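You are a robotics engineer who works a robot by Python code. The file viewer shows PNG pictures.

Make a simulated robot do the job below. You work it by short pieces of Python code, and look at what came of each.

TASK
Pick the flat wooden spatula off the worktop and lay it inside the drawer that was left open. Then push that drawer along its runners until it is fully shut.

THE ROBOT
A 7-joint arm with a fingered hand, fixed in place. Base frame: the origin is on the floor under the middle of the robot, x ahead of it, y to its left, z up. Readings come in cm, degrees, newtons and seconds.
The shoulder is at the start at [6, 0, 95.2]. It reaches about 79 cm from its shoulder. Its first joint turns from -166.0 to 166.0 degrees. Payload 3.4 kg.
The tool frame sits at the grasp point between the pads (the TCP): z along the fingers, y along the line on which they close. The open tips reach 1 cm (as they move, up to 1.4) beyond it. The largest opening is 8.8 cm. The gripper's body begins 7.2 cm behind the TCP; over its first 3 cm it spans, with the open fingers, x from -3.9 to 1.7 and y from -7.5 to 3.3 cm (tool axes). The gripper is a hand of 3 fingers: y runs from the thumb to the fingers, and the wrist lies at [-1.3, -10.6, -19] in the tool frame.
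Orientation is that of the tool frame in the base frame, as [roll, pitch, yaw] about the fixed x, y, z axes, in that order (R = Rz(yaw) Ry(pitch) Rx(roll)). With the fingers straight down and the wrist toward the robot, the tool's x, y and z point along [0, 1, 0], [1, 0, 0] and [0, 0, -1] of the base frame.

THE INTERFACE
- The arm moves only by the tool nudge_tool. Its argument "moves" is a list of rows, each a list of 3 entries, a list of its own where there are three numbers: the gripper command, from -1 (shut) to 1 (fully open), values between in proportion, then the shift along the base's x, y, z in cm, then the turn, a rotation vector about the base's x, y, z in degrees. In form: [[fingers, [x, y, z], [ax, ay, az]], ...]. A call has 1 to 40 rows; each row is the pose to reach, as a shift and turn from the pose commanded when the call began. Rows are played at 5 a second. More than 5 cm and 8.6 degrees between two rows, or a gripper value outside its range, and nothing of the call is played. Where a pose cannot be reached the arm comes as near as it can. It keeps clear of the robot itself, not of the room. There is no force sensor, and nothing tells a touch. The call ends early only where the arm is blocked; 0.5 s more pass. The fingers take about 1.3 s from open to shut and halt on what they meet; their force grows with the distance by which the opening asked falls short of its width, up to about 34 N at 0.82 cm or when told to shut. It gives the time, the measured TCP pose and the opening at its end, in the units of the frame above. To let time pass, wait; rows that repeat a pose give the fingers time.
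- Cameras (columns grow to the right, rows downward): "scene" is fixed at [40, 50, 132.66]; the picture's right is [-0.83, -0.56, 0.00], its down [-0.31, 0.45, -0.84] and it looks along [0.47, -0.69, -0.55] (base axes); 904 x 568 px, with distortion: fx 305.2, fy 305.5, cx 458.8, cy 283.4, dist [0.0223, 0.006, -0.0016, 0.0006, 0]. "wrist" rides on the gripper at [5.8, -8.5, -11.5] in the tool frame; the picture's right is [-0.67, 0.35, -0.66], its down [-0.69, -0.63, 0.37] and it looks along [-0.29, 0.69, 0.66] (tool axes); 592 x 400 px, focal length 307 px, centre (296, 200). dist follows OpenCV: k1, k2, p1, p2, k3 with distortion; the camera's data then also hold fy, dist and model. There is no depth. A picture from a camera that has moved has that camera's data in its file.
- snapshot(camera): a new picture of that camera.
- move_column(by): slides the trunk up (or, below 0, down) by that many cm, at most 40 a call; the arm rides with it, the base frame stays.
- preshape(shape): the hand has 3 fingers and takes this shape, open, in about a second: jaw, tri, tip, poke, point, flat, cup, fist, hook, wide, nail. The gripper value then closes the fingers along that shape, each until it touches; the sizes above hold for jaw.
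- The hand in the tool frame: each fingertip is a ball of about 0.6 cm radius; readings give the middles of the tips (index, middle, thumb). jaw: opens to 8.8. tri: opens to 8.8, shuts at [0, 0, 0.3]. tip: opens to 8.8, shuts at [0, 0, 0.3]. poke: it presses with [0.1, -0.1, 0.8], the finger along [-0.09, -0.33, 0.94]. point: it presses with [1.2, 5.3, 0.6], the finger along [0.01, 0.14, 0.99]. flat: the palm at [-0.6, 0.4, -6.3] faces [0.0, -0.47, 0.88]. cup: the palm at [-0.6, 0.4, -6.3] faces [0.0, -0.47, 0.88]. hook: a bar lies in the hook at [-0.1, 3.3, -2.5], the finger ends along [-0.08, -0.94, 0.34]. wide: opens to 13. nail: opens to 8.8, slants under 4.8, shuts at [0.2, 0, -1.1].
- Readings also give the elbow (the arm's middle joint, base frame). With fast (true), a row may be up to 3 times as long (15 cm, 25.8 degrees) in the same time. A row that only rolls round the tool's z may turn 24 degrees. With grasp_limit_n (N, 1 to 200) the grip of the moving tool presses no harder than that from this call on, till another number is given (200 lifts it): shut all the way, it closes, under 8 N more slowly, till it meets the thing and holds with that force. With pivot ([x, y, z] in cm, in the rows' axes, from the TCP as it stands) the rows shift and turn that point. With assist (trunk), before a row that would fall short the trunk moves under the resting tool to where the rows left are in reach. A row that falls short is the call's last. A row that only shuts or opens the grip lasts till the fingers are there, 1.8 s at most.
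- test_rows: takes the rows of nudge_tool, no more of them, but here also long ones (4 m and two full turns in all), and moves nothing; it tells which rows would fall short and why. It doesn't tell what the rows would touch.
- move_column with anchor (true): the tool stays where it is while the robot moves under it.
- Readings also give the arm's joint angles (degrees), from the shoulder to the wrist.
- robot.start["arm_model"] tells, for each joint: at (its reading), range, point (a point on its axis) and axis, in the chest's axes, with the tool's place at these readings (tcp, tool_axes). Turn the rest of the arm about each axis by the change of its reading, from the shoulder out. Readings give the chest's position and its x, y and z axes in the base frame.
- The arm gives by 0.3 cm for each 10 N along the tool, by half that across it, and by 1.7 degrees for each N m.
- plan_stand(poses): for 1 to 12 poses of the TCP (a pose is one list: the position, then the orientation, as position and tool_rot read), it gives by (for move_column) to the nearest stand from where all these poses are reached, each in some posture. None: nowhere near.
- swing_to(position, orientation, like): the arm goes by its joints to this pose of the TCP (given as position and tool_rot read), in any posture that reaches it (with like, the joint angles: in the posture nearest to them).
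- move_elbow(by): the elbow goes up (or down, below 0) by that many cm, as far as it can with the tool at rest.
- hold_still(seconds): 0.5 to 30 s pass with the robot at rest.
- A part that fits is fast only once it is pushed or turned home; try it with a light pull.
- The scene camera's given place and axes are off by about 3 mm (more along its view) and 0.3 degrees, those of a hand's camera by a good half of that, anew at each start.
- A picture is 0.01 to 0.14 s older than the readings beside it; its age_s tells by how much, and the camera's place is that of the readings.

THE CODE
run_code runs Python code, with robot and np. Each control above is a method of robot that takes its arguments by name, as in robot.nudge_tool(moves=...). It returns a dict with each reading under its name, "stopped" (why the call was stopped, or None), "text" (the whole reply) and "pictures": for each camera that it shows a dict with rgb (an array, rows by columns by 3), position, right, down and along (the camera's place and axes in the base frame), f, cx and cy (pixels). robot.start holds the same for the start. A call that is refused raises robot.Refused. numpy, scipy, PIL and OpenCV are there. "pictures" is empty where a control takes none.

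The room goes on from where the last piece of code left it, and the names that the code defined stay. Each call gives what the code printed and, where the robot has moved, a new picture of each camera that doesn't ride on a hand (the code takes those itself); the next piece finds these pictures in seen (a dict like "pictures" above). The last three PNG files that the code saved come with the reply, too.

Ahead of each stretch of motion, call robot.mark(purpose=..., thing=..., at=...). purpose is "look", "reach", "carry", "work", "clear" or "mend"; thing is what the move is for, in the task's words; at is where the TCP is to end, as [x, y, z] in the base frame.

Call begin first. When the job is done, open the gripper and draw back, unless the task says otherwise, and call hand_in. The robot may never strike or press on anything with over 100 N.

Request:
begin()

```text
The code runs in /workdir/runs/start0.
t: 0.0
position: [15.81, -37.07, 116.02]
tool_rot: [-180.0, 0.0, 90.0]
opening: 8.74
shape: jaw
fingertips: [[0.54, 4.87, 0.2], [-0.93, 4.96, 0.31], [0.0, -5.07, 0.13]]
joint angles: [91.0, 18.7, 0.3, 46.4, 39.7, 110.2, -74.9]
elbow: [5.95, -11.49, 118.95]
trunk travel left (down, up): [-42.5, 16.5]
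chest position: [-0.1, 0.03, 95.11]
chest axes: [[1.0, 0.0, 0.0009], [0.0, 1.0, 0.0001], [-0.0009, -0.0001, 1.0]]
at 0 s; pictures: scene
```

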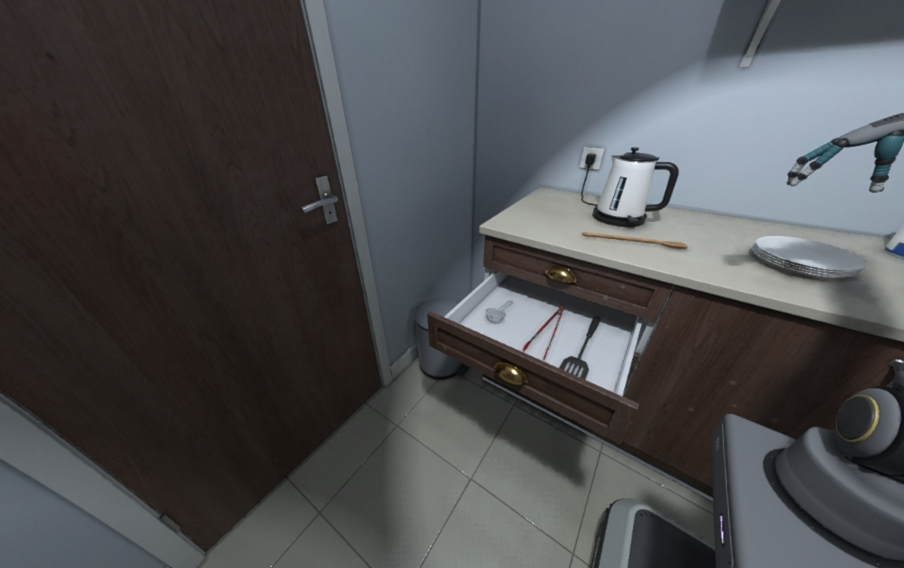

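```python
import numpy as np, cv2
from PIL import Image
print(robot.start.keys())
print(robot.start['arm_model'])
s=robot.snapshot(camera='scene'); w=robot.snapshot(camera='wrist')
print(s['text']); print(w['text'])
S=s['pictures']['scene']; W=w['pictures']['wrist']
print({k:v for k,v in S.items() if k!='rgb'}); print({k:v for k,v in W.items() if k!='rgb'})
def crop(rgb,box,z,name):
    x0,y0,x1,y1=box
    im=cv2.resize(rgb[y0:y1,x0:x1],None,fx=z,fy=z,interpolation=cv2.INTER_CUBIC)
    Image.fromarray(im).save(name)
crop(S['rgb'],(400,130,720,460),3,'a.png')
crop(S['rgb'],(560,200,720,280),8,'b.png')
crop(W['rgb'],(0,0,592,400),2,'c.png')
```

```text
dict_keys(['stopped', 'text', 't', 'position', 'tool_rot', 'opening', 'shape', 'fingertips', 'joint angles', 'elbow', 'trunk travel left (down, up)', 'chest position', 'chest axes', 'pictures', 'arm_model'])
{'at': [91.02, 18.67, 0.3, 46.36, 39.75, 110.15, -74.93], 'range': [[-164.0, 164.0], [-84.0, 118.0], [-147.0, 147.0], [2.0, 147.0], [-164.0, 164.0], [-115.0, 115.0], [-172.0, 172.0]], 'point': [[6.07, 0.01, -15.32], [6.09, 0.01, 0.03], [6.05, -2.49, 7.43], [5.92, -11.57, 23.6], [5.82, -19.13, 30.9], [5.56, -38.28, 39.82], [9.77, -38.28, 34.22]], 'axis': [[-0.0009, -0.0001, -1.0], [0.9998, -0.0178, -0.0009], [-0.0048, -0.32, 0.9474], [0.9999, -0.0129, 0.0008], [-0.012, -0.9065, 0.4221], [0.7718, 0.26, 0.5802], [0.6009, -0.0001, -0.7993]], 'slides': [False, False, False, False, False, False, False], 'tcp': [16.13, -37.01, 20.83], 'tool_axes': [[0.0, 1.0, -0.0001], [1.0, 0.0, -0.0011], [-0.0011, -0.0001, -1.0]]}
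taken
taken
{'position': array([ 40.  ,  50.  , 132.66]), 'right': array([-0.8281, -0.5605,  0.    ]), 'down': array([-0.3077,  0.4546, -0.8359]), 'along': array([ 0.4685, -0.6922, -0.549 ]), 'f': 305.2, 'cx': 458.8, 'cy': 283.4, 'fy': 305.5, 'dist': array([ 0.0223,  0.006 , -0.0016,  0.0006,  0.    ]), 'model': 'radial', 'age_s': 0.097}
{'position': array([  7.49, -31.2 , 127.48]), 'right': array([ 0.347 , -0.6708,  0.6555]), 'down': array([-0.6301, -0.6845, -0.3668]), 'along': array([ 0.6947, -0.2858, -0.6601]), 'f': 307.2, 'cx': 296.0, 'cy': 200.0, 'age_s': 0.096}
at 0 s; pictures: a.png, b.png, c.png
```

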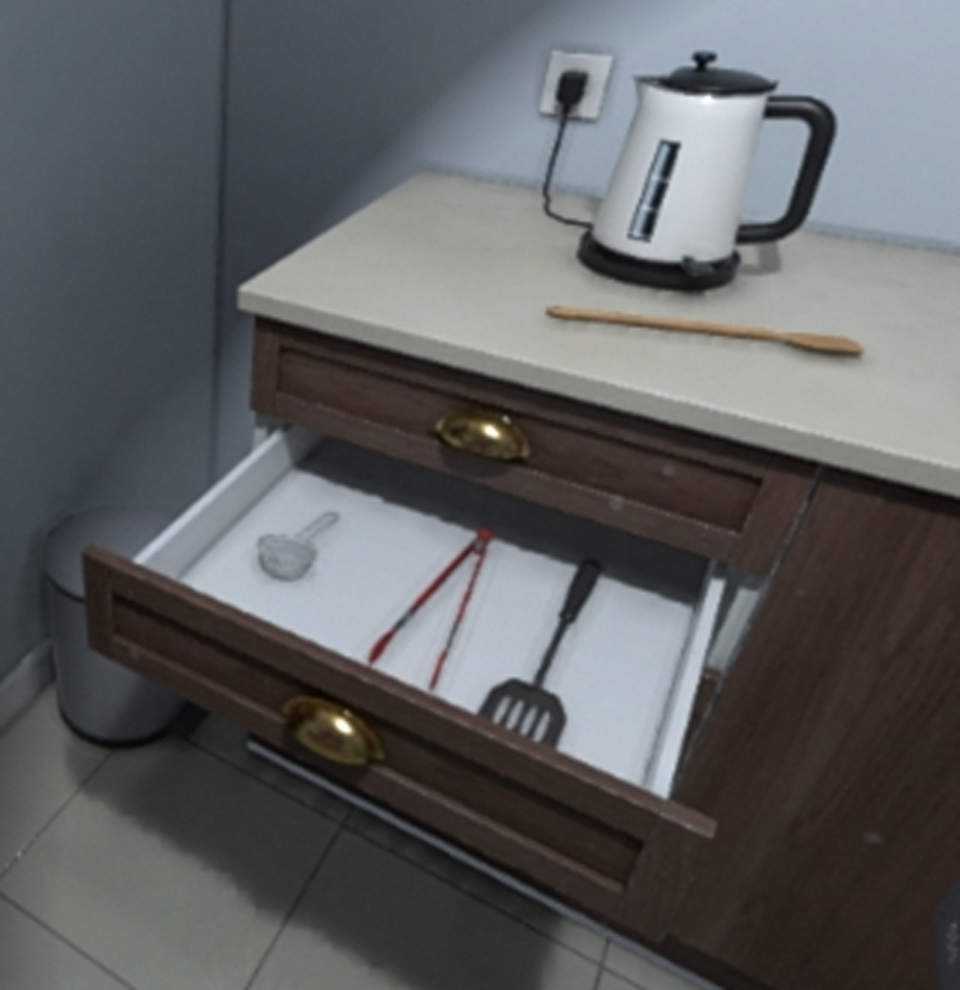

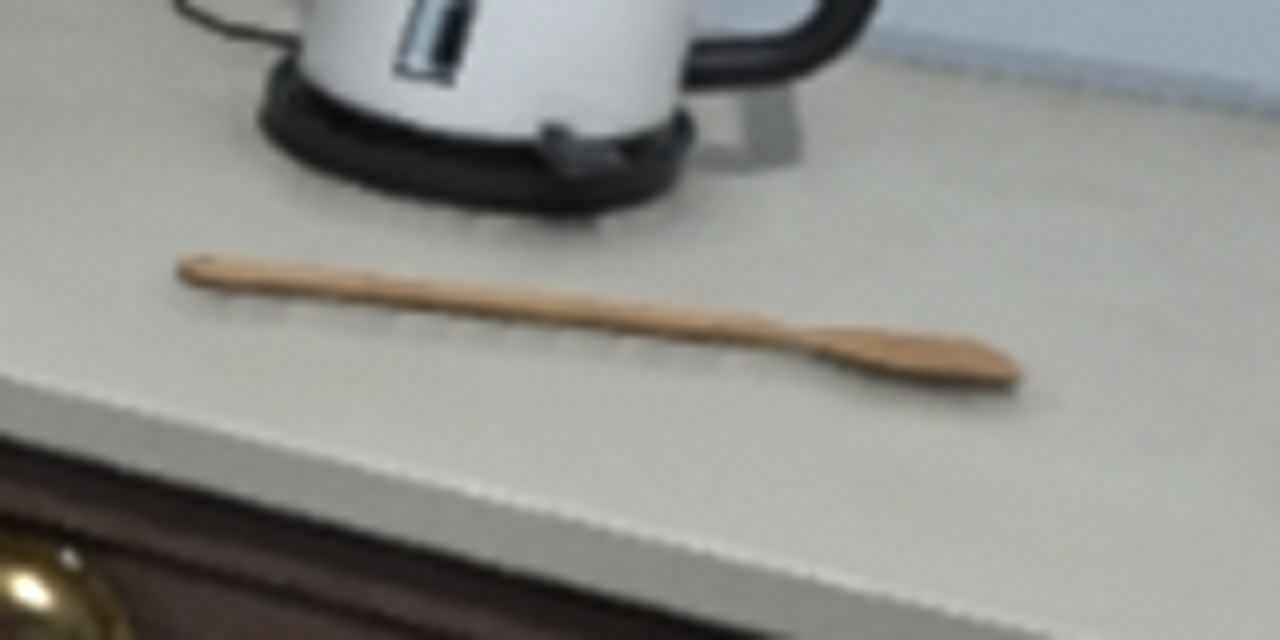

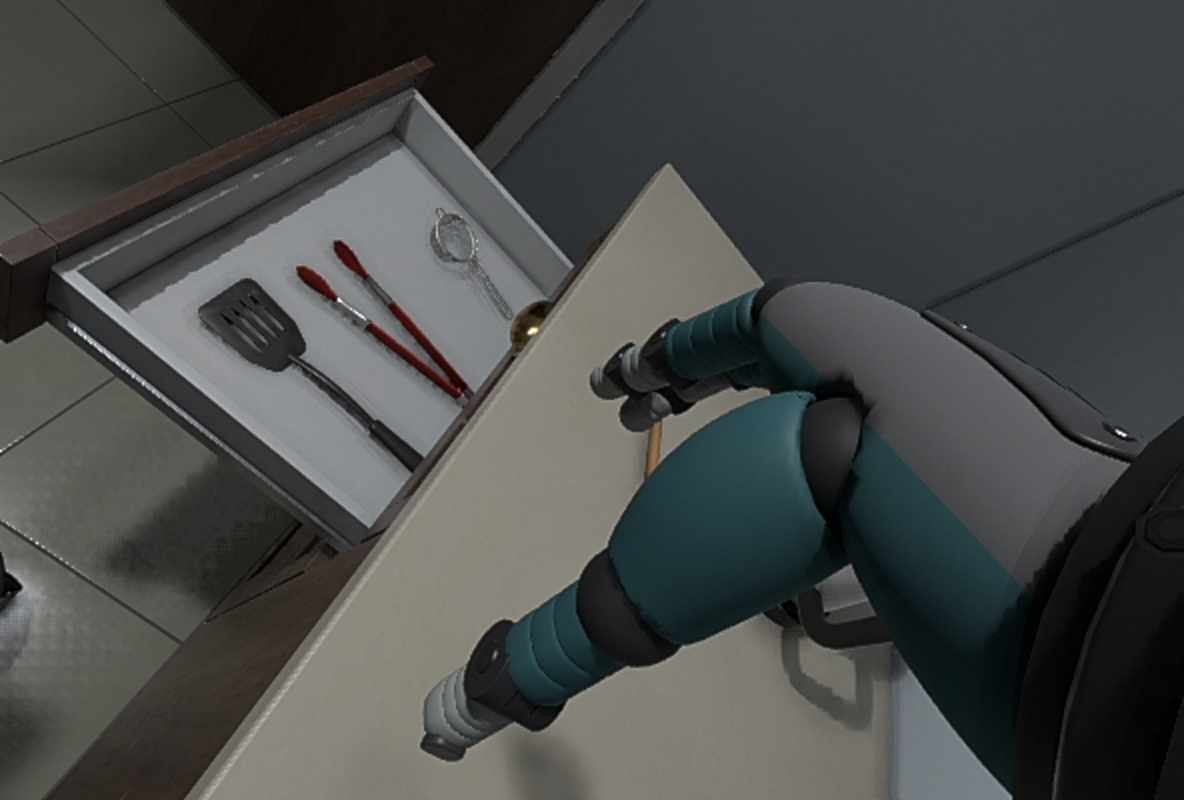

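```python
def ray(C,u,v):
    if 'dist' in C:
        K=np.array([[C['f'],0,C['cx']],[0,C['fy'],C['cy']],[0,0,1]])
        x,y=cv2.undistortPoints(np.array([[[u,v]]],float),K,np.array(C['dist'])).ravel()
    else:
        x,y=(u-C['cx'])/C['f'],(v-C['cy'])/C['f']
    d=x*C['right']+y*C['down']+C['along']
    return np.array(C['position'],float),d/np.linalg.norm(d)
def tri(*obs):
    A=np.zeros((3,3));b=np.zeros(3);rs=[]
    for C,u,v in obs:
        o,d=ray(C,u,v);M=np.eye(3)-np.outer(d,d);A+=M;b+=M@o;rs.append((o,M))
    p=np.linalg.solve(A,b)
    return p.round(2),[round(float(np.linalg.norm(M@(p-o))),2) for o,M in rs]
def onz(C,u,v,z):
    o,d=ray(C,u,v);return (o+d*(z-o[2])/d[2]).round(2)
def ony(C,u,v,y):
    o,d=ray(C,u,v);return (o+d*(y-o[1])/d[1]).round(2)
def proj(C,p):
    q=np.array(p,float)-C['position'];c=np.array([q@C['right'],q@C['down'],q@C['along']])
    if 'dist' in C:
        K=np.array([[C['f'],0,C['cx']],[0,C['fy'],C['cy']],[0,0,1]])
        return cv2.projectPoints(c[None],np.zeros(3),np.zeros(3),K,np.array(C['dist']))[0].ravel()
    return np.array([C['cx']+C['f']*c[0]/c[2],C['cy']+C['f']*c[1]/c[2]])
def gcrop(rgb,box,z,name,step=10,gam=0.7,pts=()):
    x0,y0,x1,y1=box
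    im=cv2.resize(rgb[y0:y1,x0:x1],None,fx=z,fy=z,interpolation=cv2.INTER_CUBIC)
    im=(255*(im/255.)**gam).astype(np.uint8).copy()
    for x in range((x0//step+1)*step,x1,step):
        X=int((x-x0+.5)*z);cv2.line(im,(X,0),(X,8),(255,255,0),1);cv2.putText(im,str(x),(X-12,20),0,0.38,(255,255,0),1)
        for y in range((y0//step+1)*step,y1,step):
            cv2.circle(im,(X,int((y-y0+.5)*z)),1,(0,255,255),-1)
    for y in range((y0//step+1)*step,y1,step):
        Y=int((y-y0+.5)*z);cv2.line(im,(0,Y),(8,Y),(255,255,0),1);cv2.putText(im,str(y),(10,Y+4),0,0.38,(255,255,0),1)
    for u,v in pts:
        cv2.circle(im,(int((u-x0+.5)*z),int((v-y0+.5)*z)),3,(255,0,255),-1)
    Image.fromarray(im).save(name)
gcrop(S['rgb'],(415,210,565,390),6,'a.png')
gcrop(S['rgb'],(530,260,690,450),6,'b.png')
gcrop(W['rgb'],(0,10,350,300),4,'c.png',step=20)
```

```text
at 0 s; pictures: a.png, b.png, c.png
```

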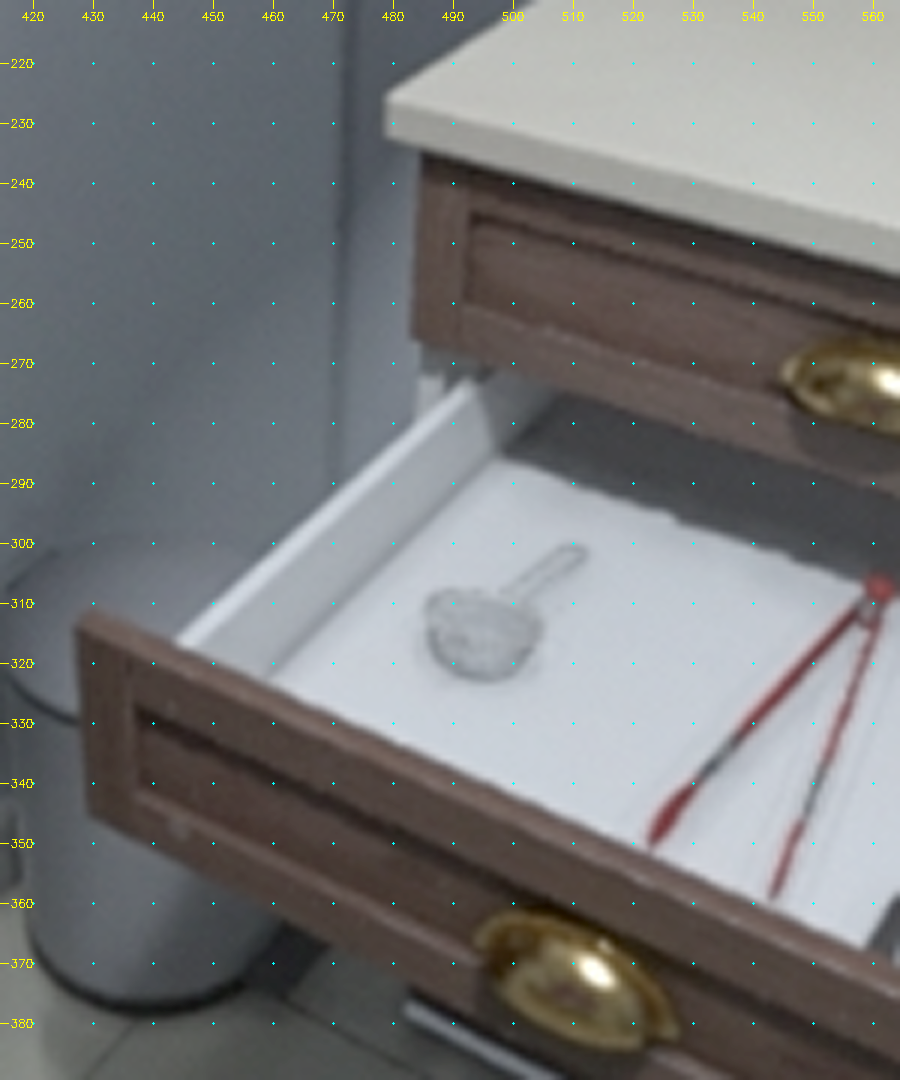

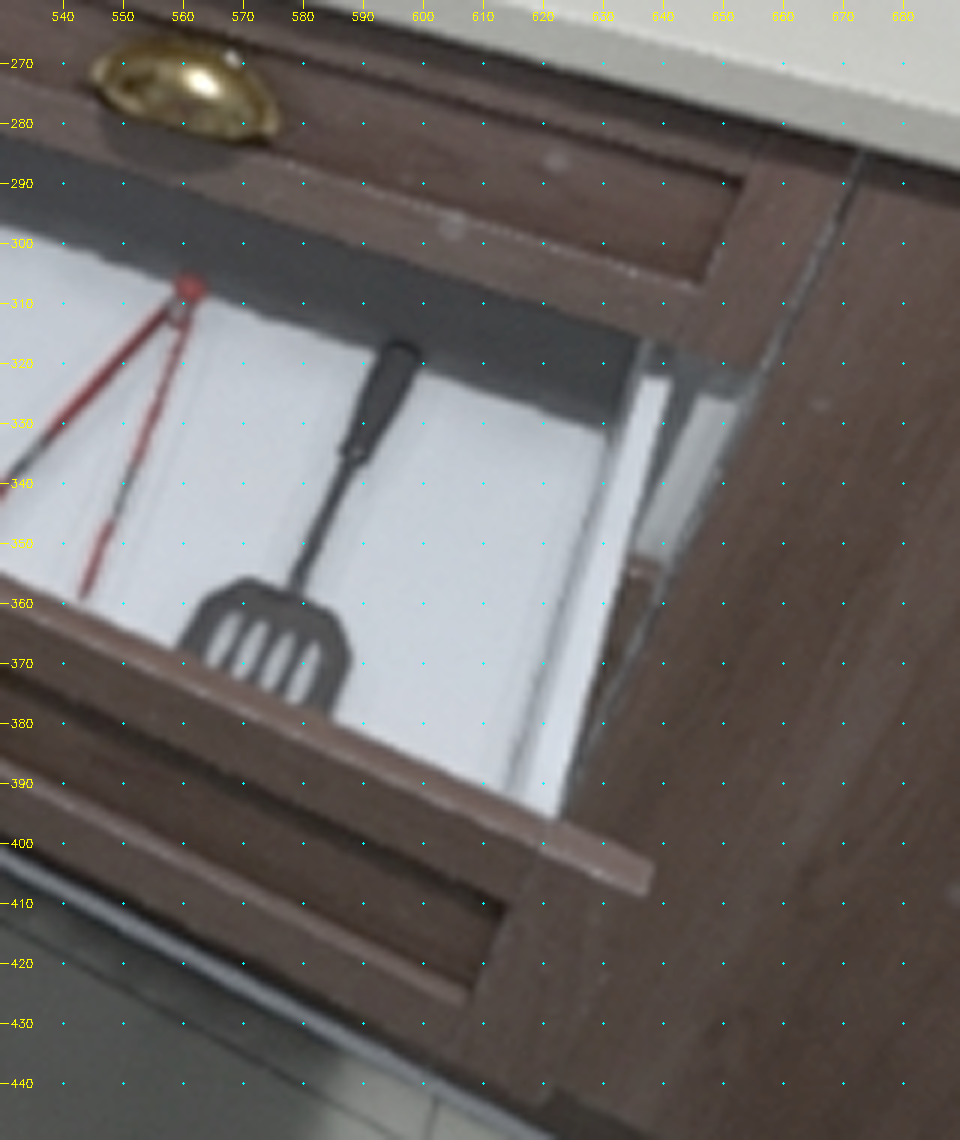

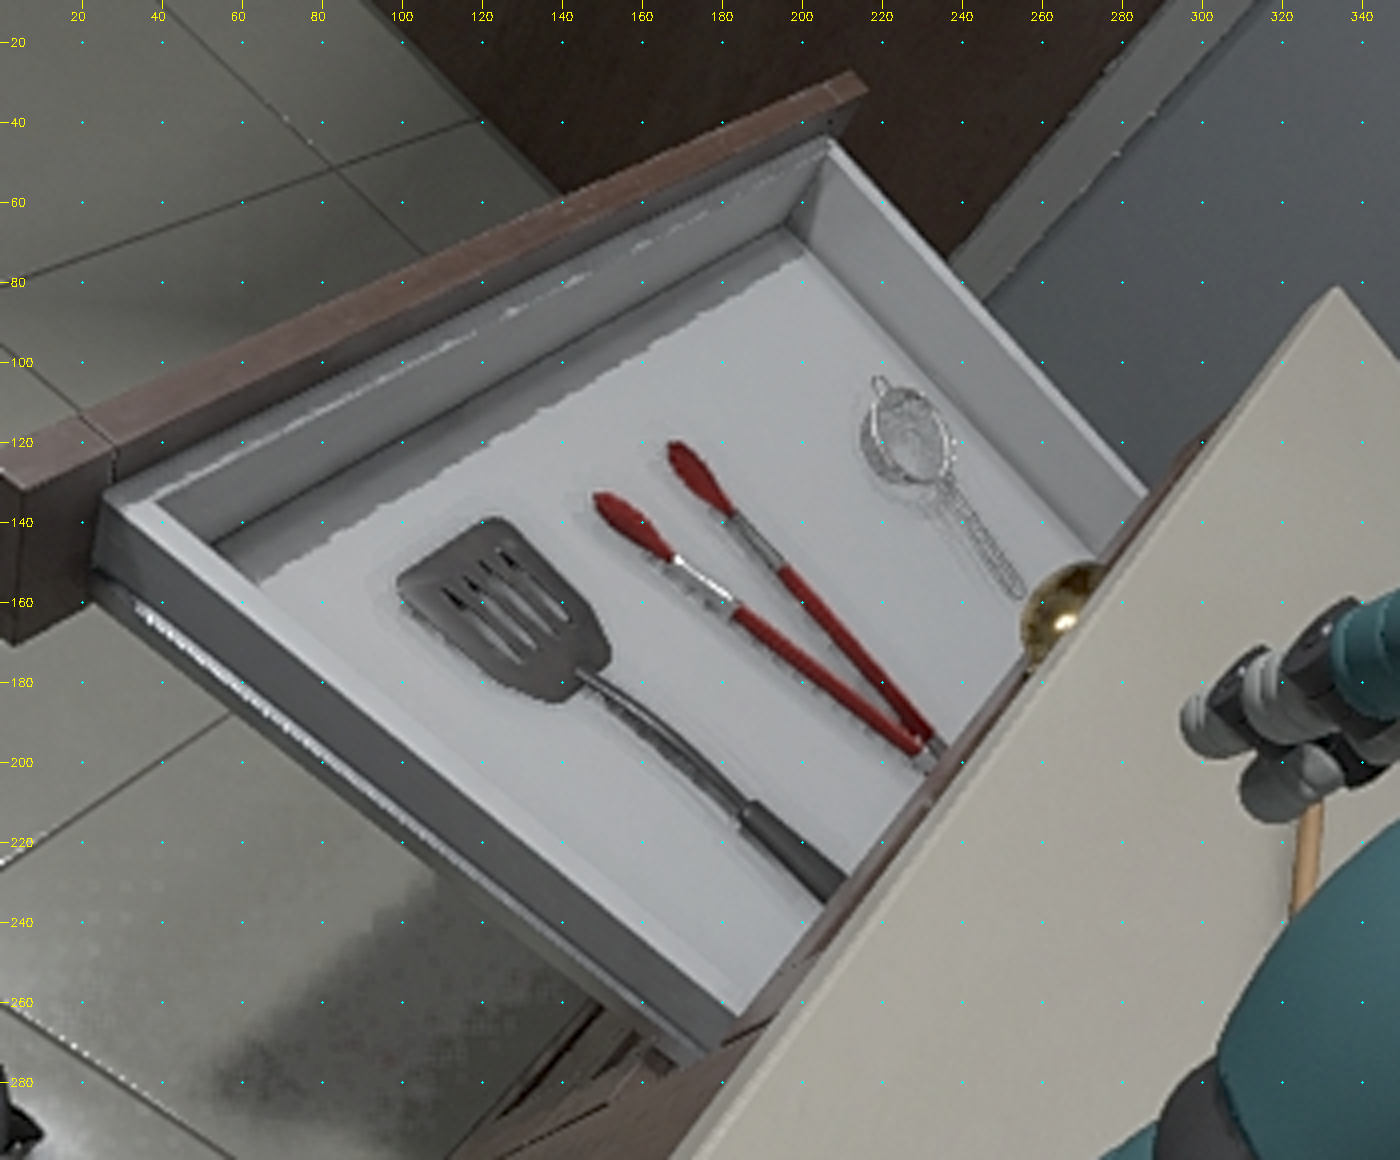

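```python
print('worktop corner',tri((S,479,225.3),(W,333.5,80.7)))
print('front top far outer',tri((S,427.2,313.5),(W,212,27)))
print('front top far inner',tri((S,430,311),(W,216.3,31.8)))
print('front top near inner',tri((S,638.3,403.3),(W,5,131.5)))
print('tong tip1',tri((S,523,350),(W,167.5,120.5)))
print('tong tip2',tri((S,543.5,359),(W,148.5,133)))
print('strainer handle end',tri((S,511,301),(W,254,158.5)))
print('turner neck',tri((S,578.5,358.5),(W,144.5,178)))
print('turner handle start',tri((S,588.5,335),(W,186,212)))
print('tong hinge',tri((S,559,310.5),(W,231,197)))
```

```text
worktop corner (array([ 92.11, -39.97,  89.68]), [0.08, 0.08])
front top far outer (array([90.33, -6.53, 72.32]), [0.22, 0.22])
front top far inner (array([90.48, -8.11, 72.23]), [0.23, 0.23])
front top near inner (array([30.84, -8.09, 72.29]), [0.03, 0.03])
tong tip1 (array([ 61.91, -17.94,  63.02]), [0.25, 0.25])
tong tip2 (array([ 55.19, -17.81,  63.1 ]), [0.16, 0.16])
strainer handle end (array([ 76.82, -40.84,  61.34]), [0.11, 0.11])
turner neck (array([ 46.47, -24.8 ,  62.06]), [0.1, 0.1])
turner handle start (array([ 46.62, -36.43,  62.61]), [0.17, 0.17])
tong hinge (array([ 58.56, -42.43,  63.37]), [0.4, 0.4])
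at 0 s; pictures: none, as the robot has not moved
```

```python
ZT=89.8
for n,(u,v) in dict(hend=(582.5,233.5),neck=(660,242),bend=(687.5,246.5),bfar=(682,242),bnear=(675,247.5)).items():
    print(n,onz(S,u,v,ZT+0.6),onz(S,u,v,ZT+1.5))
print('spat in wrist',onz(W,327,214,ZT+1),onz(W,325,234,ZT+1))
print('edge',[onz(W,u,v,ZT) for u,v in [(333.5,80.7),(300,130),(260,183),(200,263),(170,299),(100,398)]])
print('edge S',[onz(S,u,v,ZT) for u,v in [(479,225.3),(564,247.5),(689,278)]])
print('back',onz(S,541,187,ZT),onz(S,719,212,ZT))
for z in (60,61,62):
    print('floor',z,onz(W,197,66,z),onz(W,273,149,z),onz(W,53,146,z),onz(S,460,322,z),onz(S,498,286,z))
print('wall top',[onz(W,u,v,69) for u,v in [(206,45),(286,133),(38,135),(184,263)]],[onz(S,u,v,69) for u,v in [(446,317),(493,274),(618,393),(636,322)]])
print('kettle base',[onz(S,u,v,ZT) for u,v in [(593,217),(605,224),(620,226),(633,226.5),(645,220)]])
print('plates',[onz(S,u,v,ZT+3) for u,v in [(751,246),(800,268),(865,262),(790,237)]])
gcrop(S['rgb'],(575,220,695,260),11,'a.png',gam=1)
gcrop(S['rgb'],(560,90,904,330),4,'b.png',step=20)
gcrop(W['rgb'],(280,160,460,380),5,'c.png',step=20)
```

```text
hend [ 58.87 -51.37  90.4 ] [ 58.47 -49.22  91.3 ]
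neck [ 37.14 -57.91  90.4 ] [ 37.2  -55.62  91.3 ]
bend [ 30.06 -58.79  90.4 ] [ 30.27 -56.47  91.3 ]
bfar [ 31.6  -61.53  90.4 ] [ 31.78 -59.15  91.3 ]
bnear [ 33.05 -56.03  90.4 ] [ 33.2  -53.77  91.3 ]
spat in wrist [ 49.6  -54.31  90.8 ] [ 45.26 -55.6   90.8 ]
edge [array([ 92.02, -39.97,  89.8 ]), array([ 63.4 , -40.39,  89.8 ]), array([ 43.71, -40.1 ,  89.8 ]), array([ 25.81, -39.88,  89.8 ]), array([ 20.06, -39.52,  89.8 ]), array([  9.42, -39.77,  89.8 ])]
edge S [array([ 91.85, -39.55,  89.8 ]), array([ 60.91, -39.05,  89.8 ]), array([ 28.67, -39.38,  89.8 ])]
back [ 91.28 -97.16  89.8 ] [  21.83 -100.89   89.8 ]
floor 60 [88.86 -9.48 60.  ] [ 87.99 -43.89  60.  ] [39.65 -9.08 60.  ] [ 87.32 -20.7   60.  ] [ 86.98 -49.33  60.  ]
floor 61 [87.65 -9.8  61.  ] [ 86.79 -43.7   61.  ] [39.17 -9.41 61.  ] [ 86.67 -19.72  61.  ] [ 86.33 -47.96  61.  ]
floor 62 [ 86.44 -10.12  62.  ] [ 85.6  -43.52  62.  ] [38.7  -9.74 62.  ] [ 86.02 -18.75  62.  ] [ 85.69 -46.6   62.  ]
wall top [array([87.35, -8.75, 69.  ]), array([ 87.3 , -42.35,  69.  ]), array([35.19, -9.4 , 69.  ]), array([ 33.84, -42.1 ,  69.  ])] [array([ 86.62, -11.45,  69.  ]), array([ 86.86, -43.54,  69.  ]), array([ 34.82, -11.65,  69.  ]), array([ 35.46, -43.18,  69.  ])]
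kettle base [array([ 60.13, -70.25,  89.8 ]), array([ 54.82, -65.56,  89.8 ]), array([ 50.04, -66.49,  89.8 ]), array([ 46.2 , -68.45,  89.8 ]), array([ 43.64, -77.34,  89.8 ])]
plates [array([ 16.32, -62.27,  92.8 ]), array([  7.91, -53.06,  92.8 ]), array([ -4.89, -65.01,  92.8 ]), array([  6.9 , -75.44,  92.8 ])]
at 0 s; pictures: a.png, b.png, c.png
```

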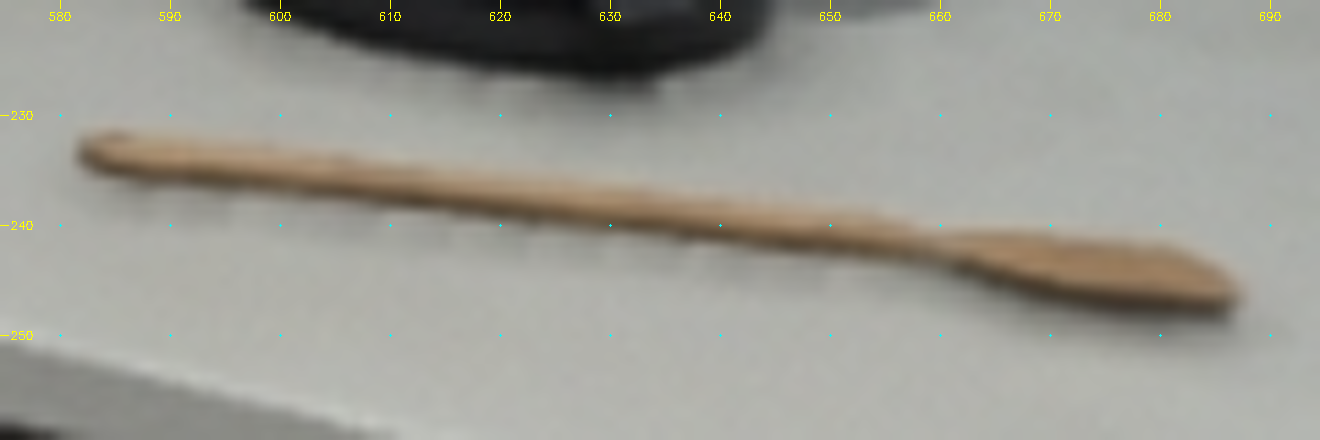

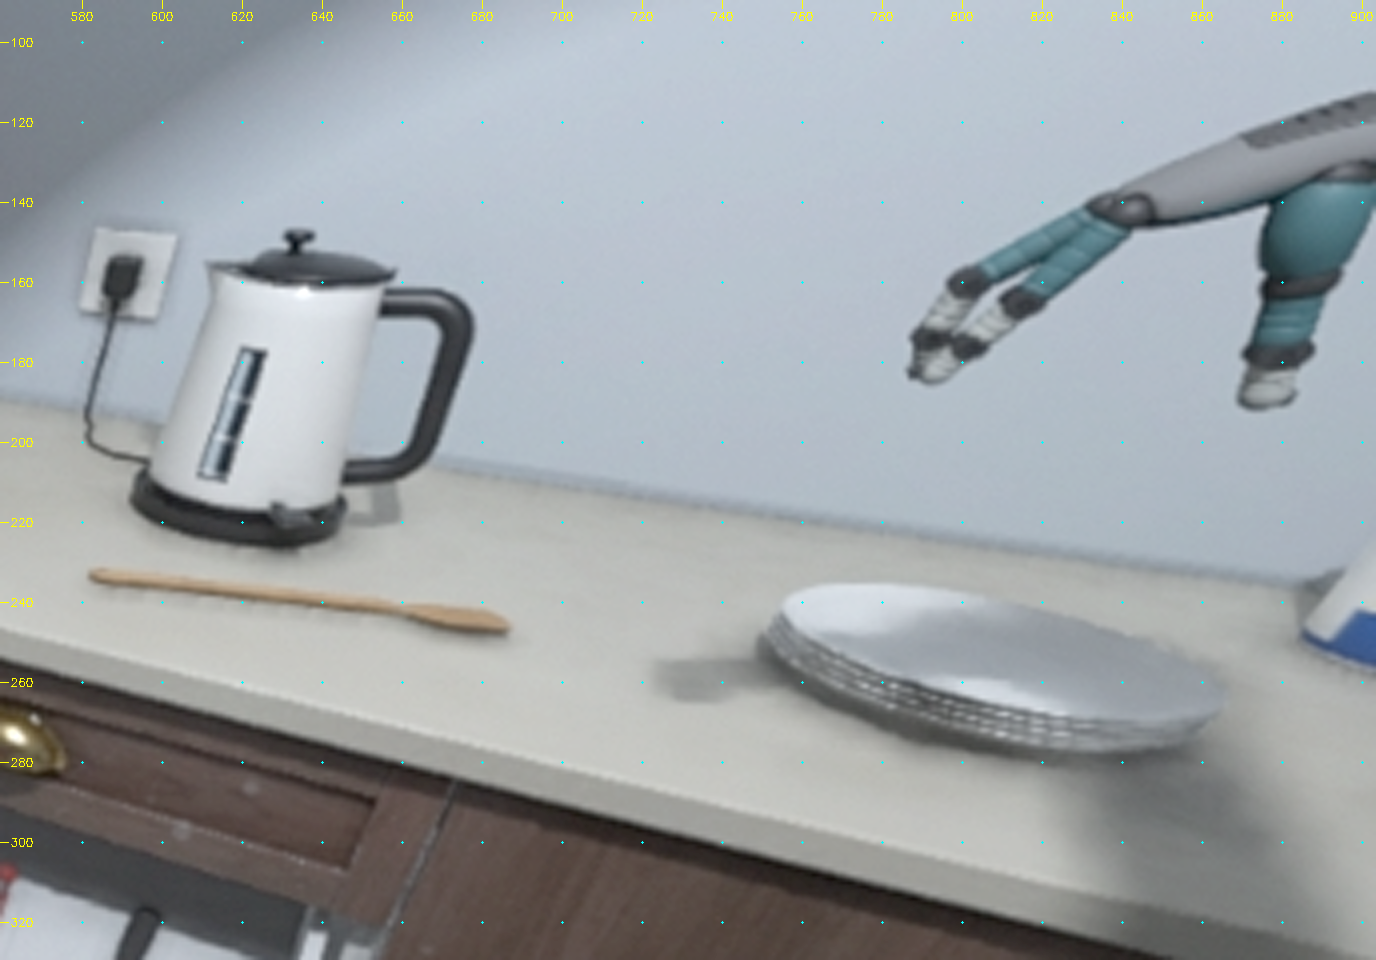

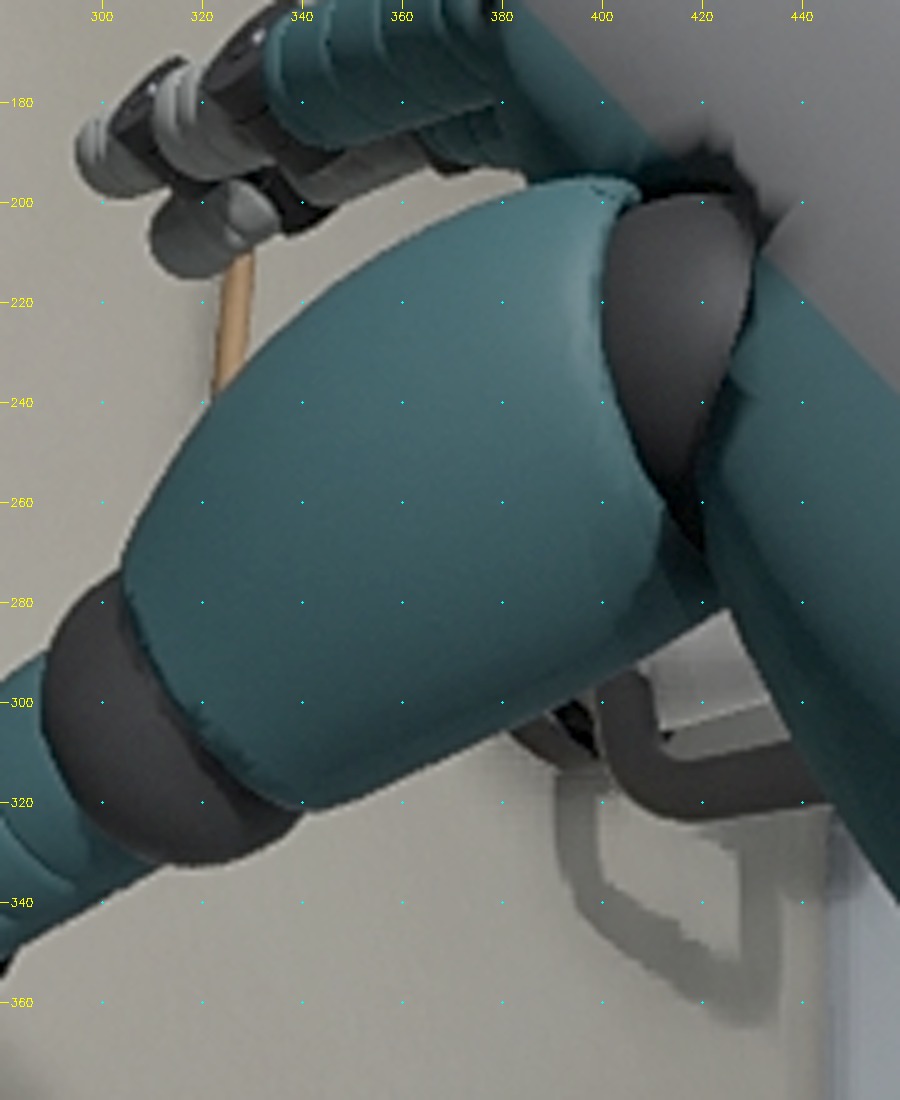

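```python
from scipy.spatial.transform import Rotation as Rot
def Rm(rpy): return Rot.from_euler('xyz',rpy,degrees=True)
def toolR(yaw,lean=0,pitch=0):
    # straight down, x_tool at yaw; lean>0 moves wrist toward -y_tool; pitch>0 moves wrist toward -x_tool
    return Rm([180,0,yaw])*Rot.from_euler('x',-lean,degrees=True)*Rot.from_euler('y',pitch,degrees=True)
def pose(p,R): return [float(x) for x in p]+[float(x) for x in R.as_euler('xyz',degrees=True)]
for lean in (0,4,8):
  for p in ([41,-56.7,90],[43,-56.1,90]):
    R=toolR(16.7,lean); wr=np.array(p)+R.apply([-1.3,-10.6,-19])
    print(lean,p,wr.round(1),np.hypot(wr[0]-6,wr[1]).round(1),robot.plan_stand(poses=[pose(p,R)])['text'])
print(robot.plan_stand(poses=[pose([52.7,-30,61.5],toolR(90))])['text'])
print(robot.plan_stand(poses=[pose([41,-56.7,90],toolR(16.7,4)),pose([52.7,-30,61.5],toolR(90,4))])['text'])
for n,(u,v) in dict(t1=(99,155),t2=(124,138.5),t3=(152,172),t4=(138,185),tongA=(148.5,133),tongA2=(168,149),tongA3=(184,162),tongA4=(229,197),th=(186,212),th2=(209,232)).items():
    print(n,onz(W,u,v,61.5),onz(W,u,v,63))
print('upper front', [ony(S,u,v,-42) for u,v in [(484.5,236),(483,266),(655,321),(673,285),(545,272),(576,281),(561,266)]])
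print('open front', [ony(S,u,v,-6.5) for u,v in [(427.2,313.5),(429,344),(637,408.5),(620,443),(493,365),(527,381),(437,327),(436,341),(614,411),(607,427)]])
```

```text
0 [41, -56.7, 90] [ 36.7 -46.9 109. ] 56.1 by: None
0 [43, -56.1, 90] [ 38.7 -46.3 109. ] 56.7 by: None
4 [41, -56.7, 90] [ 36.3 -45.7 108.2] 54.8 by: None
4 [43, -56.1, 90] [ 38.3 -45.1 108.2] 55.5 by: None
8 [41, -56.7, 90] [ 36.  -44.5 107.3] 53.6 by: 10.0
8 [43, -56.1, 90] [ 38.  -43.9 107.3] 54.3 by: 10.0
by: -10.0
by: None
t1 [ 43.76 -15.48  61.5 ] [ 42.94 -15.84  63.  ]
t2 [ 50.84 -15.51  61.5 ] [ 49.85 -15.86  63.  ]
t3 [ 49.13 -24.77  61.5 ] [ 48.19 -24.92  63.  ]
t4 [ 44.34 -24.96  61.5 ] [ 43.5 -25.1  63. ]
tongA [ 56.56 -17.52  61.5 ] [ 55.45 -17.83  63.  ]
tongA2 [ 57.01 -23.08  61.5 ] [ 55.89 -23.27  63.  ]
tongA3 [ 57.43 -27.84  61.5 ] [ 56.29 -27.92  63.  ]
tongA4 [ 59.08 -42.16  61.5 ] [ 57.91 -41.91  63.  ]
th [ 47.1  -36.45  61.5 ] [ 46.2  -36.33  63.  ]
th2 [ 47.11 -43.67  61.5 ] [ 46.21 -43.39  63.  ]
upper front [array([ 90.73, -42.  ,  85.  ]), array([ 90.72, -42.  ,  72.16]), array([ 31.14, -42.  ,  72.31]), array([ 30.88, -42.  ,  85.37]), array([ 66.17, -42.  ,  77.69]), array([ 55.58, -42.  ,  77.8 ]), array([ 61.3 , -42.  ,  81.66])]
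open front [array([90.23, -6.5 , 72.13]), array([90.41, -6.5 , 58.87]), array([30.9, -6.5, 72.3]), array([30.79, -6.5 , 58.71]), array([66.19, -6.5 , 63.8 ]), array([55.63, -6.5 , 64.1 ]), array([86.54, -6.5 , 68.36]), array([87.27, -6.5 , 61.95]), array([34.55, -6.5 , 68.3 ]), array([34.52, -6.5 , 61.92])]
at 0 s; pictures: scene
```

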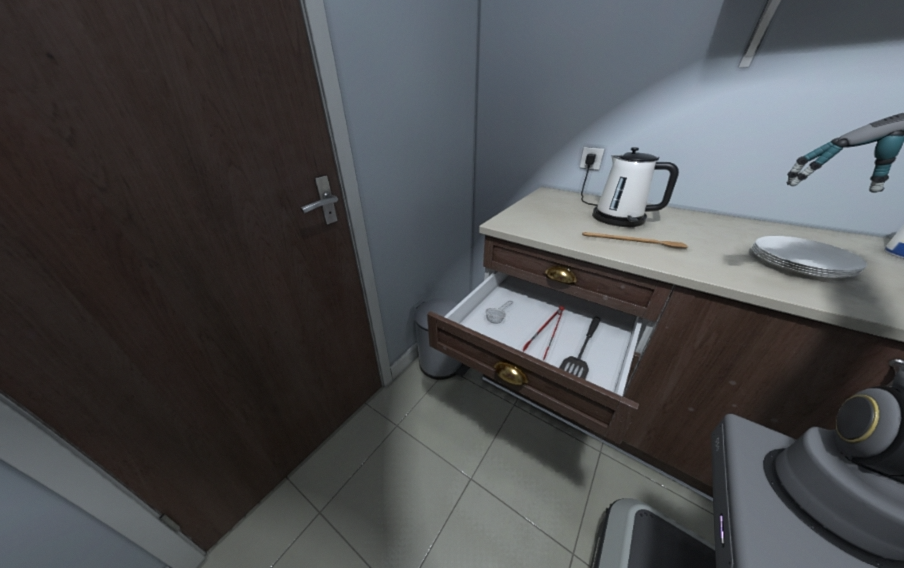

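```python
cur=robot.start
def rows_to(cur,wps):
    p0=np.array(cur['position']);R0=Rm(cur['tool_rot'])
    return [[float(g),[float(x) for x in np.array(p)-p0],[float(x) for x in (R*R0.inv()).as_rotvec(degrees=True)]] for g,p,R in wps]
for lean,pitch in ((0,0),(4,0),(4,8),(8,0),(0,12)):
    R=toolR(16.7,lean,pitch)
    r=robot.test_rows(moves=rows_to(cur,[(0,[38,-52,102],R),(0,[42,-56.4,90],R)]))
    print(lean,pitch,r['text'],'\n')
```

```text
0 0 would fall short: row 2 (row 2: the arm is stretched; short by 2.3 cm and 0.0 degrees; the last pose is in reach with the trunk moved by 5.0 cm; with assist the robot looks for a place from which the rows are in reach)
fingertips at the last pose, as now bent (base frame): [[44.1, -60.9, 89.8], [42.8, -61.4, 89.7], [40.8, -51.6, 89.9]] 

4 0 every row is in reach
fingertips at the last pose, as now bent (base frame): [[44.1, -60.9, 90.1], [42.8, -61.4, 90.0], [40.8, -51.6, 89.5]] 

4 8 every row is in reach
fingertips at the last pose, as now bent (base frame): [[44.1, -60.9, 90.2], [42.8, -61.4, 89.9], [40.8, -51.6, 89.5]] 

8 0 every row is in reach
fingertips at the last pose, as now bent (base frame): [[44.1, -60.9, 90.5], [42.8, -61.4, 90.4], [40.8, -51.6, 89.2]] 

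0 12 every row is in reach
fingertips at the last pose, as now bent (base frame): [[44.1, -60.9, 89.9], [42.9, -61.4, 89.5], [40.8, -51.6, 89.9]]
at 0 s; pictures: scene
```

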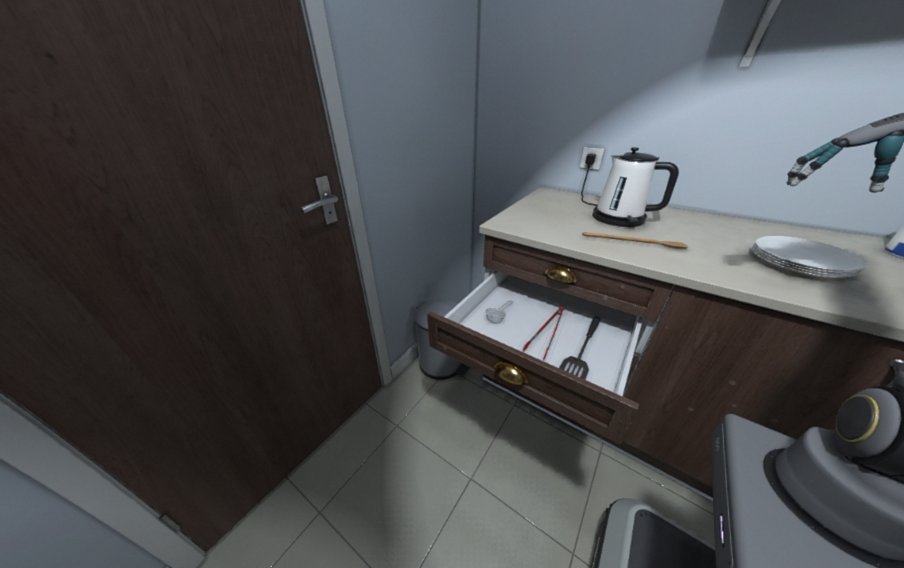

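```python
robot.mark(purpose='reach',thing='wooden spatula',at=[42,-56.4,90.3])
r=robot.preshape(shape='nail'); print(r['text'])
r=robot.move_column(by=9,anchor=True); print(r['text'])
cur=r
for lean,pitch in ((0,0),(2,0),(3,4)):
    R=toolR(16.7,lean,pitch)
    t=robot.test_rows(moves=rows_to(cur,[(0,[39,-53,100],R),(0,[42,-56.4,94],R),(0,[42,-56.4,89],R)]))
    print(lean,pitch,t['text'],'\n')
```

```text
t: 0.9
position: [15.79, -37.03, 116.0]
tool_rot: [179.9, 0.0, 90.0]
opening: 8.81
shape: nail
fingertips: [[0.08, 4.93, 0.21], [-0.85, -0.33, -3.63], [0.0, -5.07, 0.13]]
joint angles: [91.1, 18.5, 0.3, 46.7, 39.8, 110.1, -75.1]
elbow: [5.66, -11.56, 118.43]
trunk travel left (down, up): [-42.5, 16.5]
chest position: [-0.1, 0.03, 95.11]
chest axes: [[1.0, 0.0, 0.0009], [0.0, 1.0, 0.0001], [-0.0009, -0.0001, 1.0]]
t: 2.7
position: [15.89, -37.0, 115.81]
tool_rot: [179.9, -0.1, 90.0]
opening: 8.81
shape: nail
fingertips: [[0.0, 4.91, 0.25], [-0.77, -0.35, -3.92], [0.0, -5.07, 0.13]]
joint angles: [90.6, 9.4, -0.2, 76.3, 37.2, 94.0, -88.1]
elbow: [5.73, -7.41, 129.27]
trunk travel left (down, up): [-51.5, 7.5]
chest position: [-0.06, 0.02, 103.92]
chest axes: [[1.0, 0.0, 0.0009], [0.0, 1.0, 0.0001], [-0.0009, -0.0001, 1.0]]
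0 0 every row is in reach
fingertips at the last pose, as now bent (base frame): [[43.5, -61.1, 89.0], [41.3, -56.4, 93.1], [40.7, -51.6, 89.1]] 

2 0 every row is in reach
fingertips at the last pose, as now bent (base frame): [[43.5, -61.1, 89.2], [41.3, -56.2, 93.1], [40.7, -51.6, 88.9]] 

3 4 every row is in reach
fingertips at the last pose, as now bent (base frame): [[43.6, -61.1, 89.2], [41.0, -56.3, 93.0], [40.7, -51.6, 88.8]]
at 3 s; pictures: scene
```

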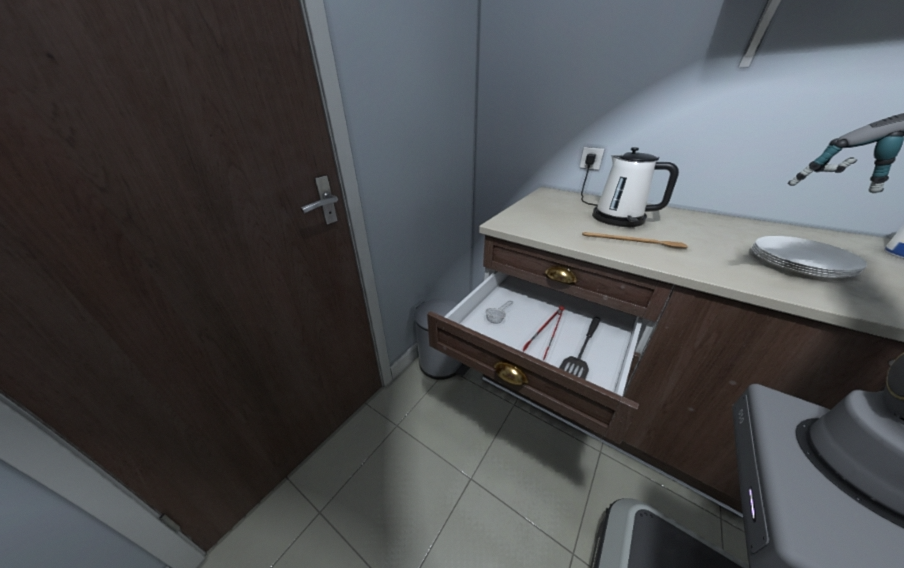

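```python
from scipy.spatial.transform import Slerp
from scipy.interpolate import PchipInterpolator
CMD={'p':np.array([15.81,-37.07,116.02]),'R':Rm([180,0,90]),'g':1.0}
def gval(o): return o/8.8*2-1
def path(wps,vmax=3.5,wmax=7.0,ease=True,start=None):
    st=start or CMD
    G=[st['g']]+[w[0] for w in wps];P=np.array([st['p']]+[w[1] for w in wps],float);Rs=Rot.concatenate([st['R']]+[w[2] for w in wps])
    seg=[max(np.linalg.norm(P[i+1]-P[i])/vmax,np.degrees((Rs[i+1]*Rs[i].inv()).magnitude())/wmax,1e-3) for i in range(len(wps))]
    T=np.r_[0,np.cumsum(seg)]
    n=int(np.ceil(T[-1]))+(2 if ease else 0)
    v=np.ones(n)
    if ease and n>=5: v[0]=.45;v[1]=.8;v[-1]=.35;v[-2]=.7
    ts=np.cumsum(v)/v.sum()*T[-1]; ts[-1]=T[-1]
    Pi=PchipInterpolator(T,P,axis=0);Sl=Slerp(T,Rs)
    return [(float(np.interp(t,T,G)),Pi(t),Sl(t)) for t in np.clip(ts,0,T[-1])]
def torows(pts):
    return [[float(g),[float(x) for x in np.array(p)-CMD['p']],[float(x) for x in (R*CMD['R'].inv()).as_rotvec(degrees=True)]] for g,p,R in pts]
def play(pts,**kw):
    global cur
    r=robot.nudge_tool(moves=torows(pts),**kw);cur=r
    CMD.update(g=pts[-1][0],p=np.array(pts[-1][1],float),R=pts[-1][2])
    print(r['text']);print('cmd',CMD['p'].round(2),CMD['R'].as_euler('xyz',degrees=True).round(1),'stopped',r['stopped'])
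    return r
pts=path([(gval(3.4),[39.5,-53,99],toolR(16.7,1.5))])
print(len(pts),robot.test_rows(moves=torows(pts))['text'])
r=play(pts)
W1=robot.snapshot(camera='wrist')['pictures']['wrist']
gcrop(W1['rgb'],(0,0,592,400),2,'a.png',step=40,gam=0.85,pts=[proj(W1,p) for p in [(58.87,-51.37,90.4),(37.14,-57.91,90.4),(30.06,-58.79,90.4)]])
```

```text
13 every row is in reach
fingertips at the last pose, as now bent (base frame): [[41.1, -57.7, 98.9], [38.8, -52.8, 102.9], [38.3, -48.2, 98.8]]
t: 5.8
position: [39.75, -52.83, 98.96]
tool_rot: [178.7, 0.1, 16.9]
opening: 3.14
shape: nail
fingertips: [[0.16, 1.92, -1.14], [-0.81, -0.31, -4.15], [0.08, -2.07, -1.21]]
joint angles: [45.7, 45.5, -18.6, 56.5, 2.5, 42.5, 17.2]
elbow: [19.77, -15.55, 120.14]
joints allow a turn about the tool's z of: [40.0, -50.0]
trunk travel left (down, up): [-51.5, 7.5]
chest position: [-0.11, -0.07, 103.94]
chest axes: [[1.0, 0.0, 0.0003], [0.0, 1.0, 0.0003], [-0.0003, -0.0003, 1.0]]
cmd [ 39.5 -53.   99. ] [178.5   0.   16.7] stopped None
at 6 s; pictures: scene, a.png
```

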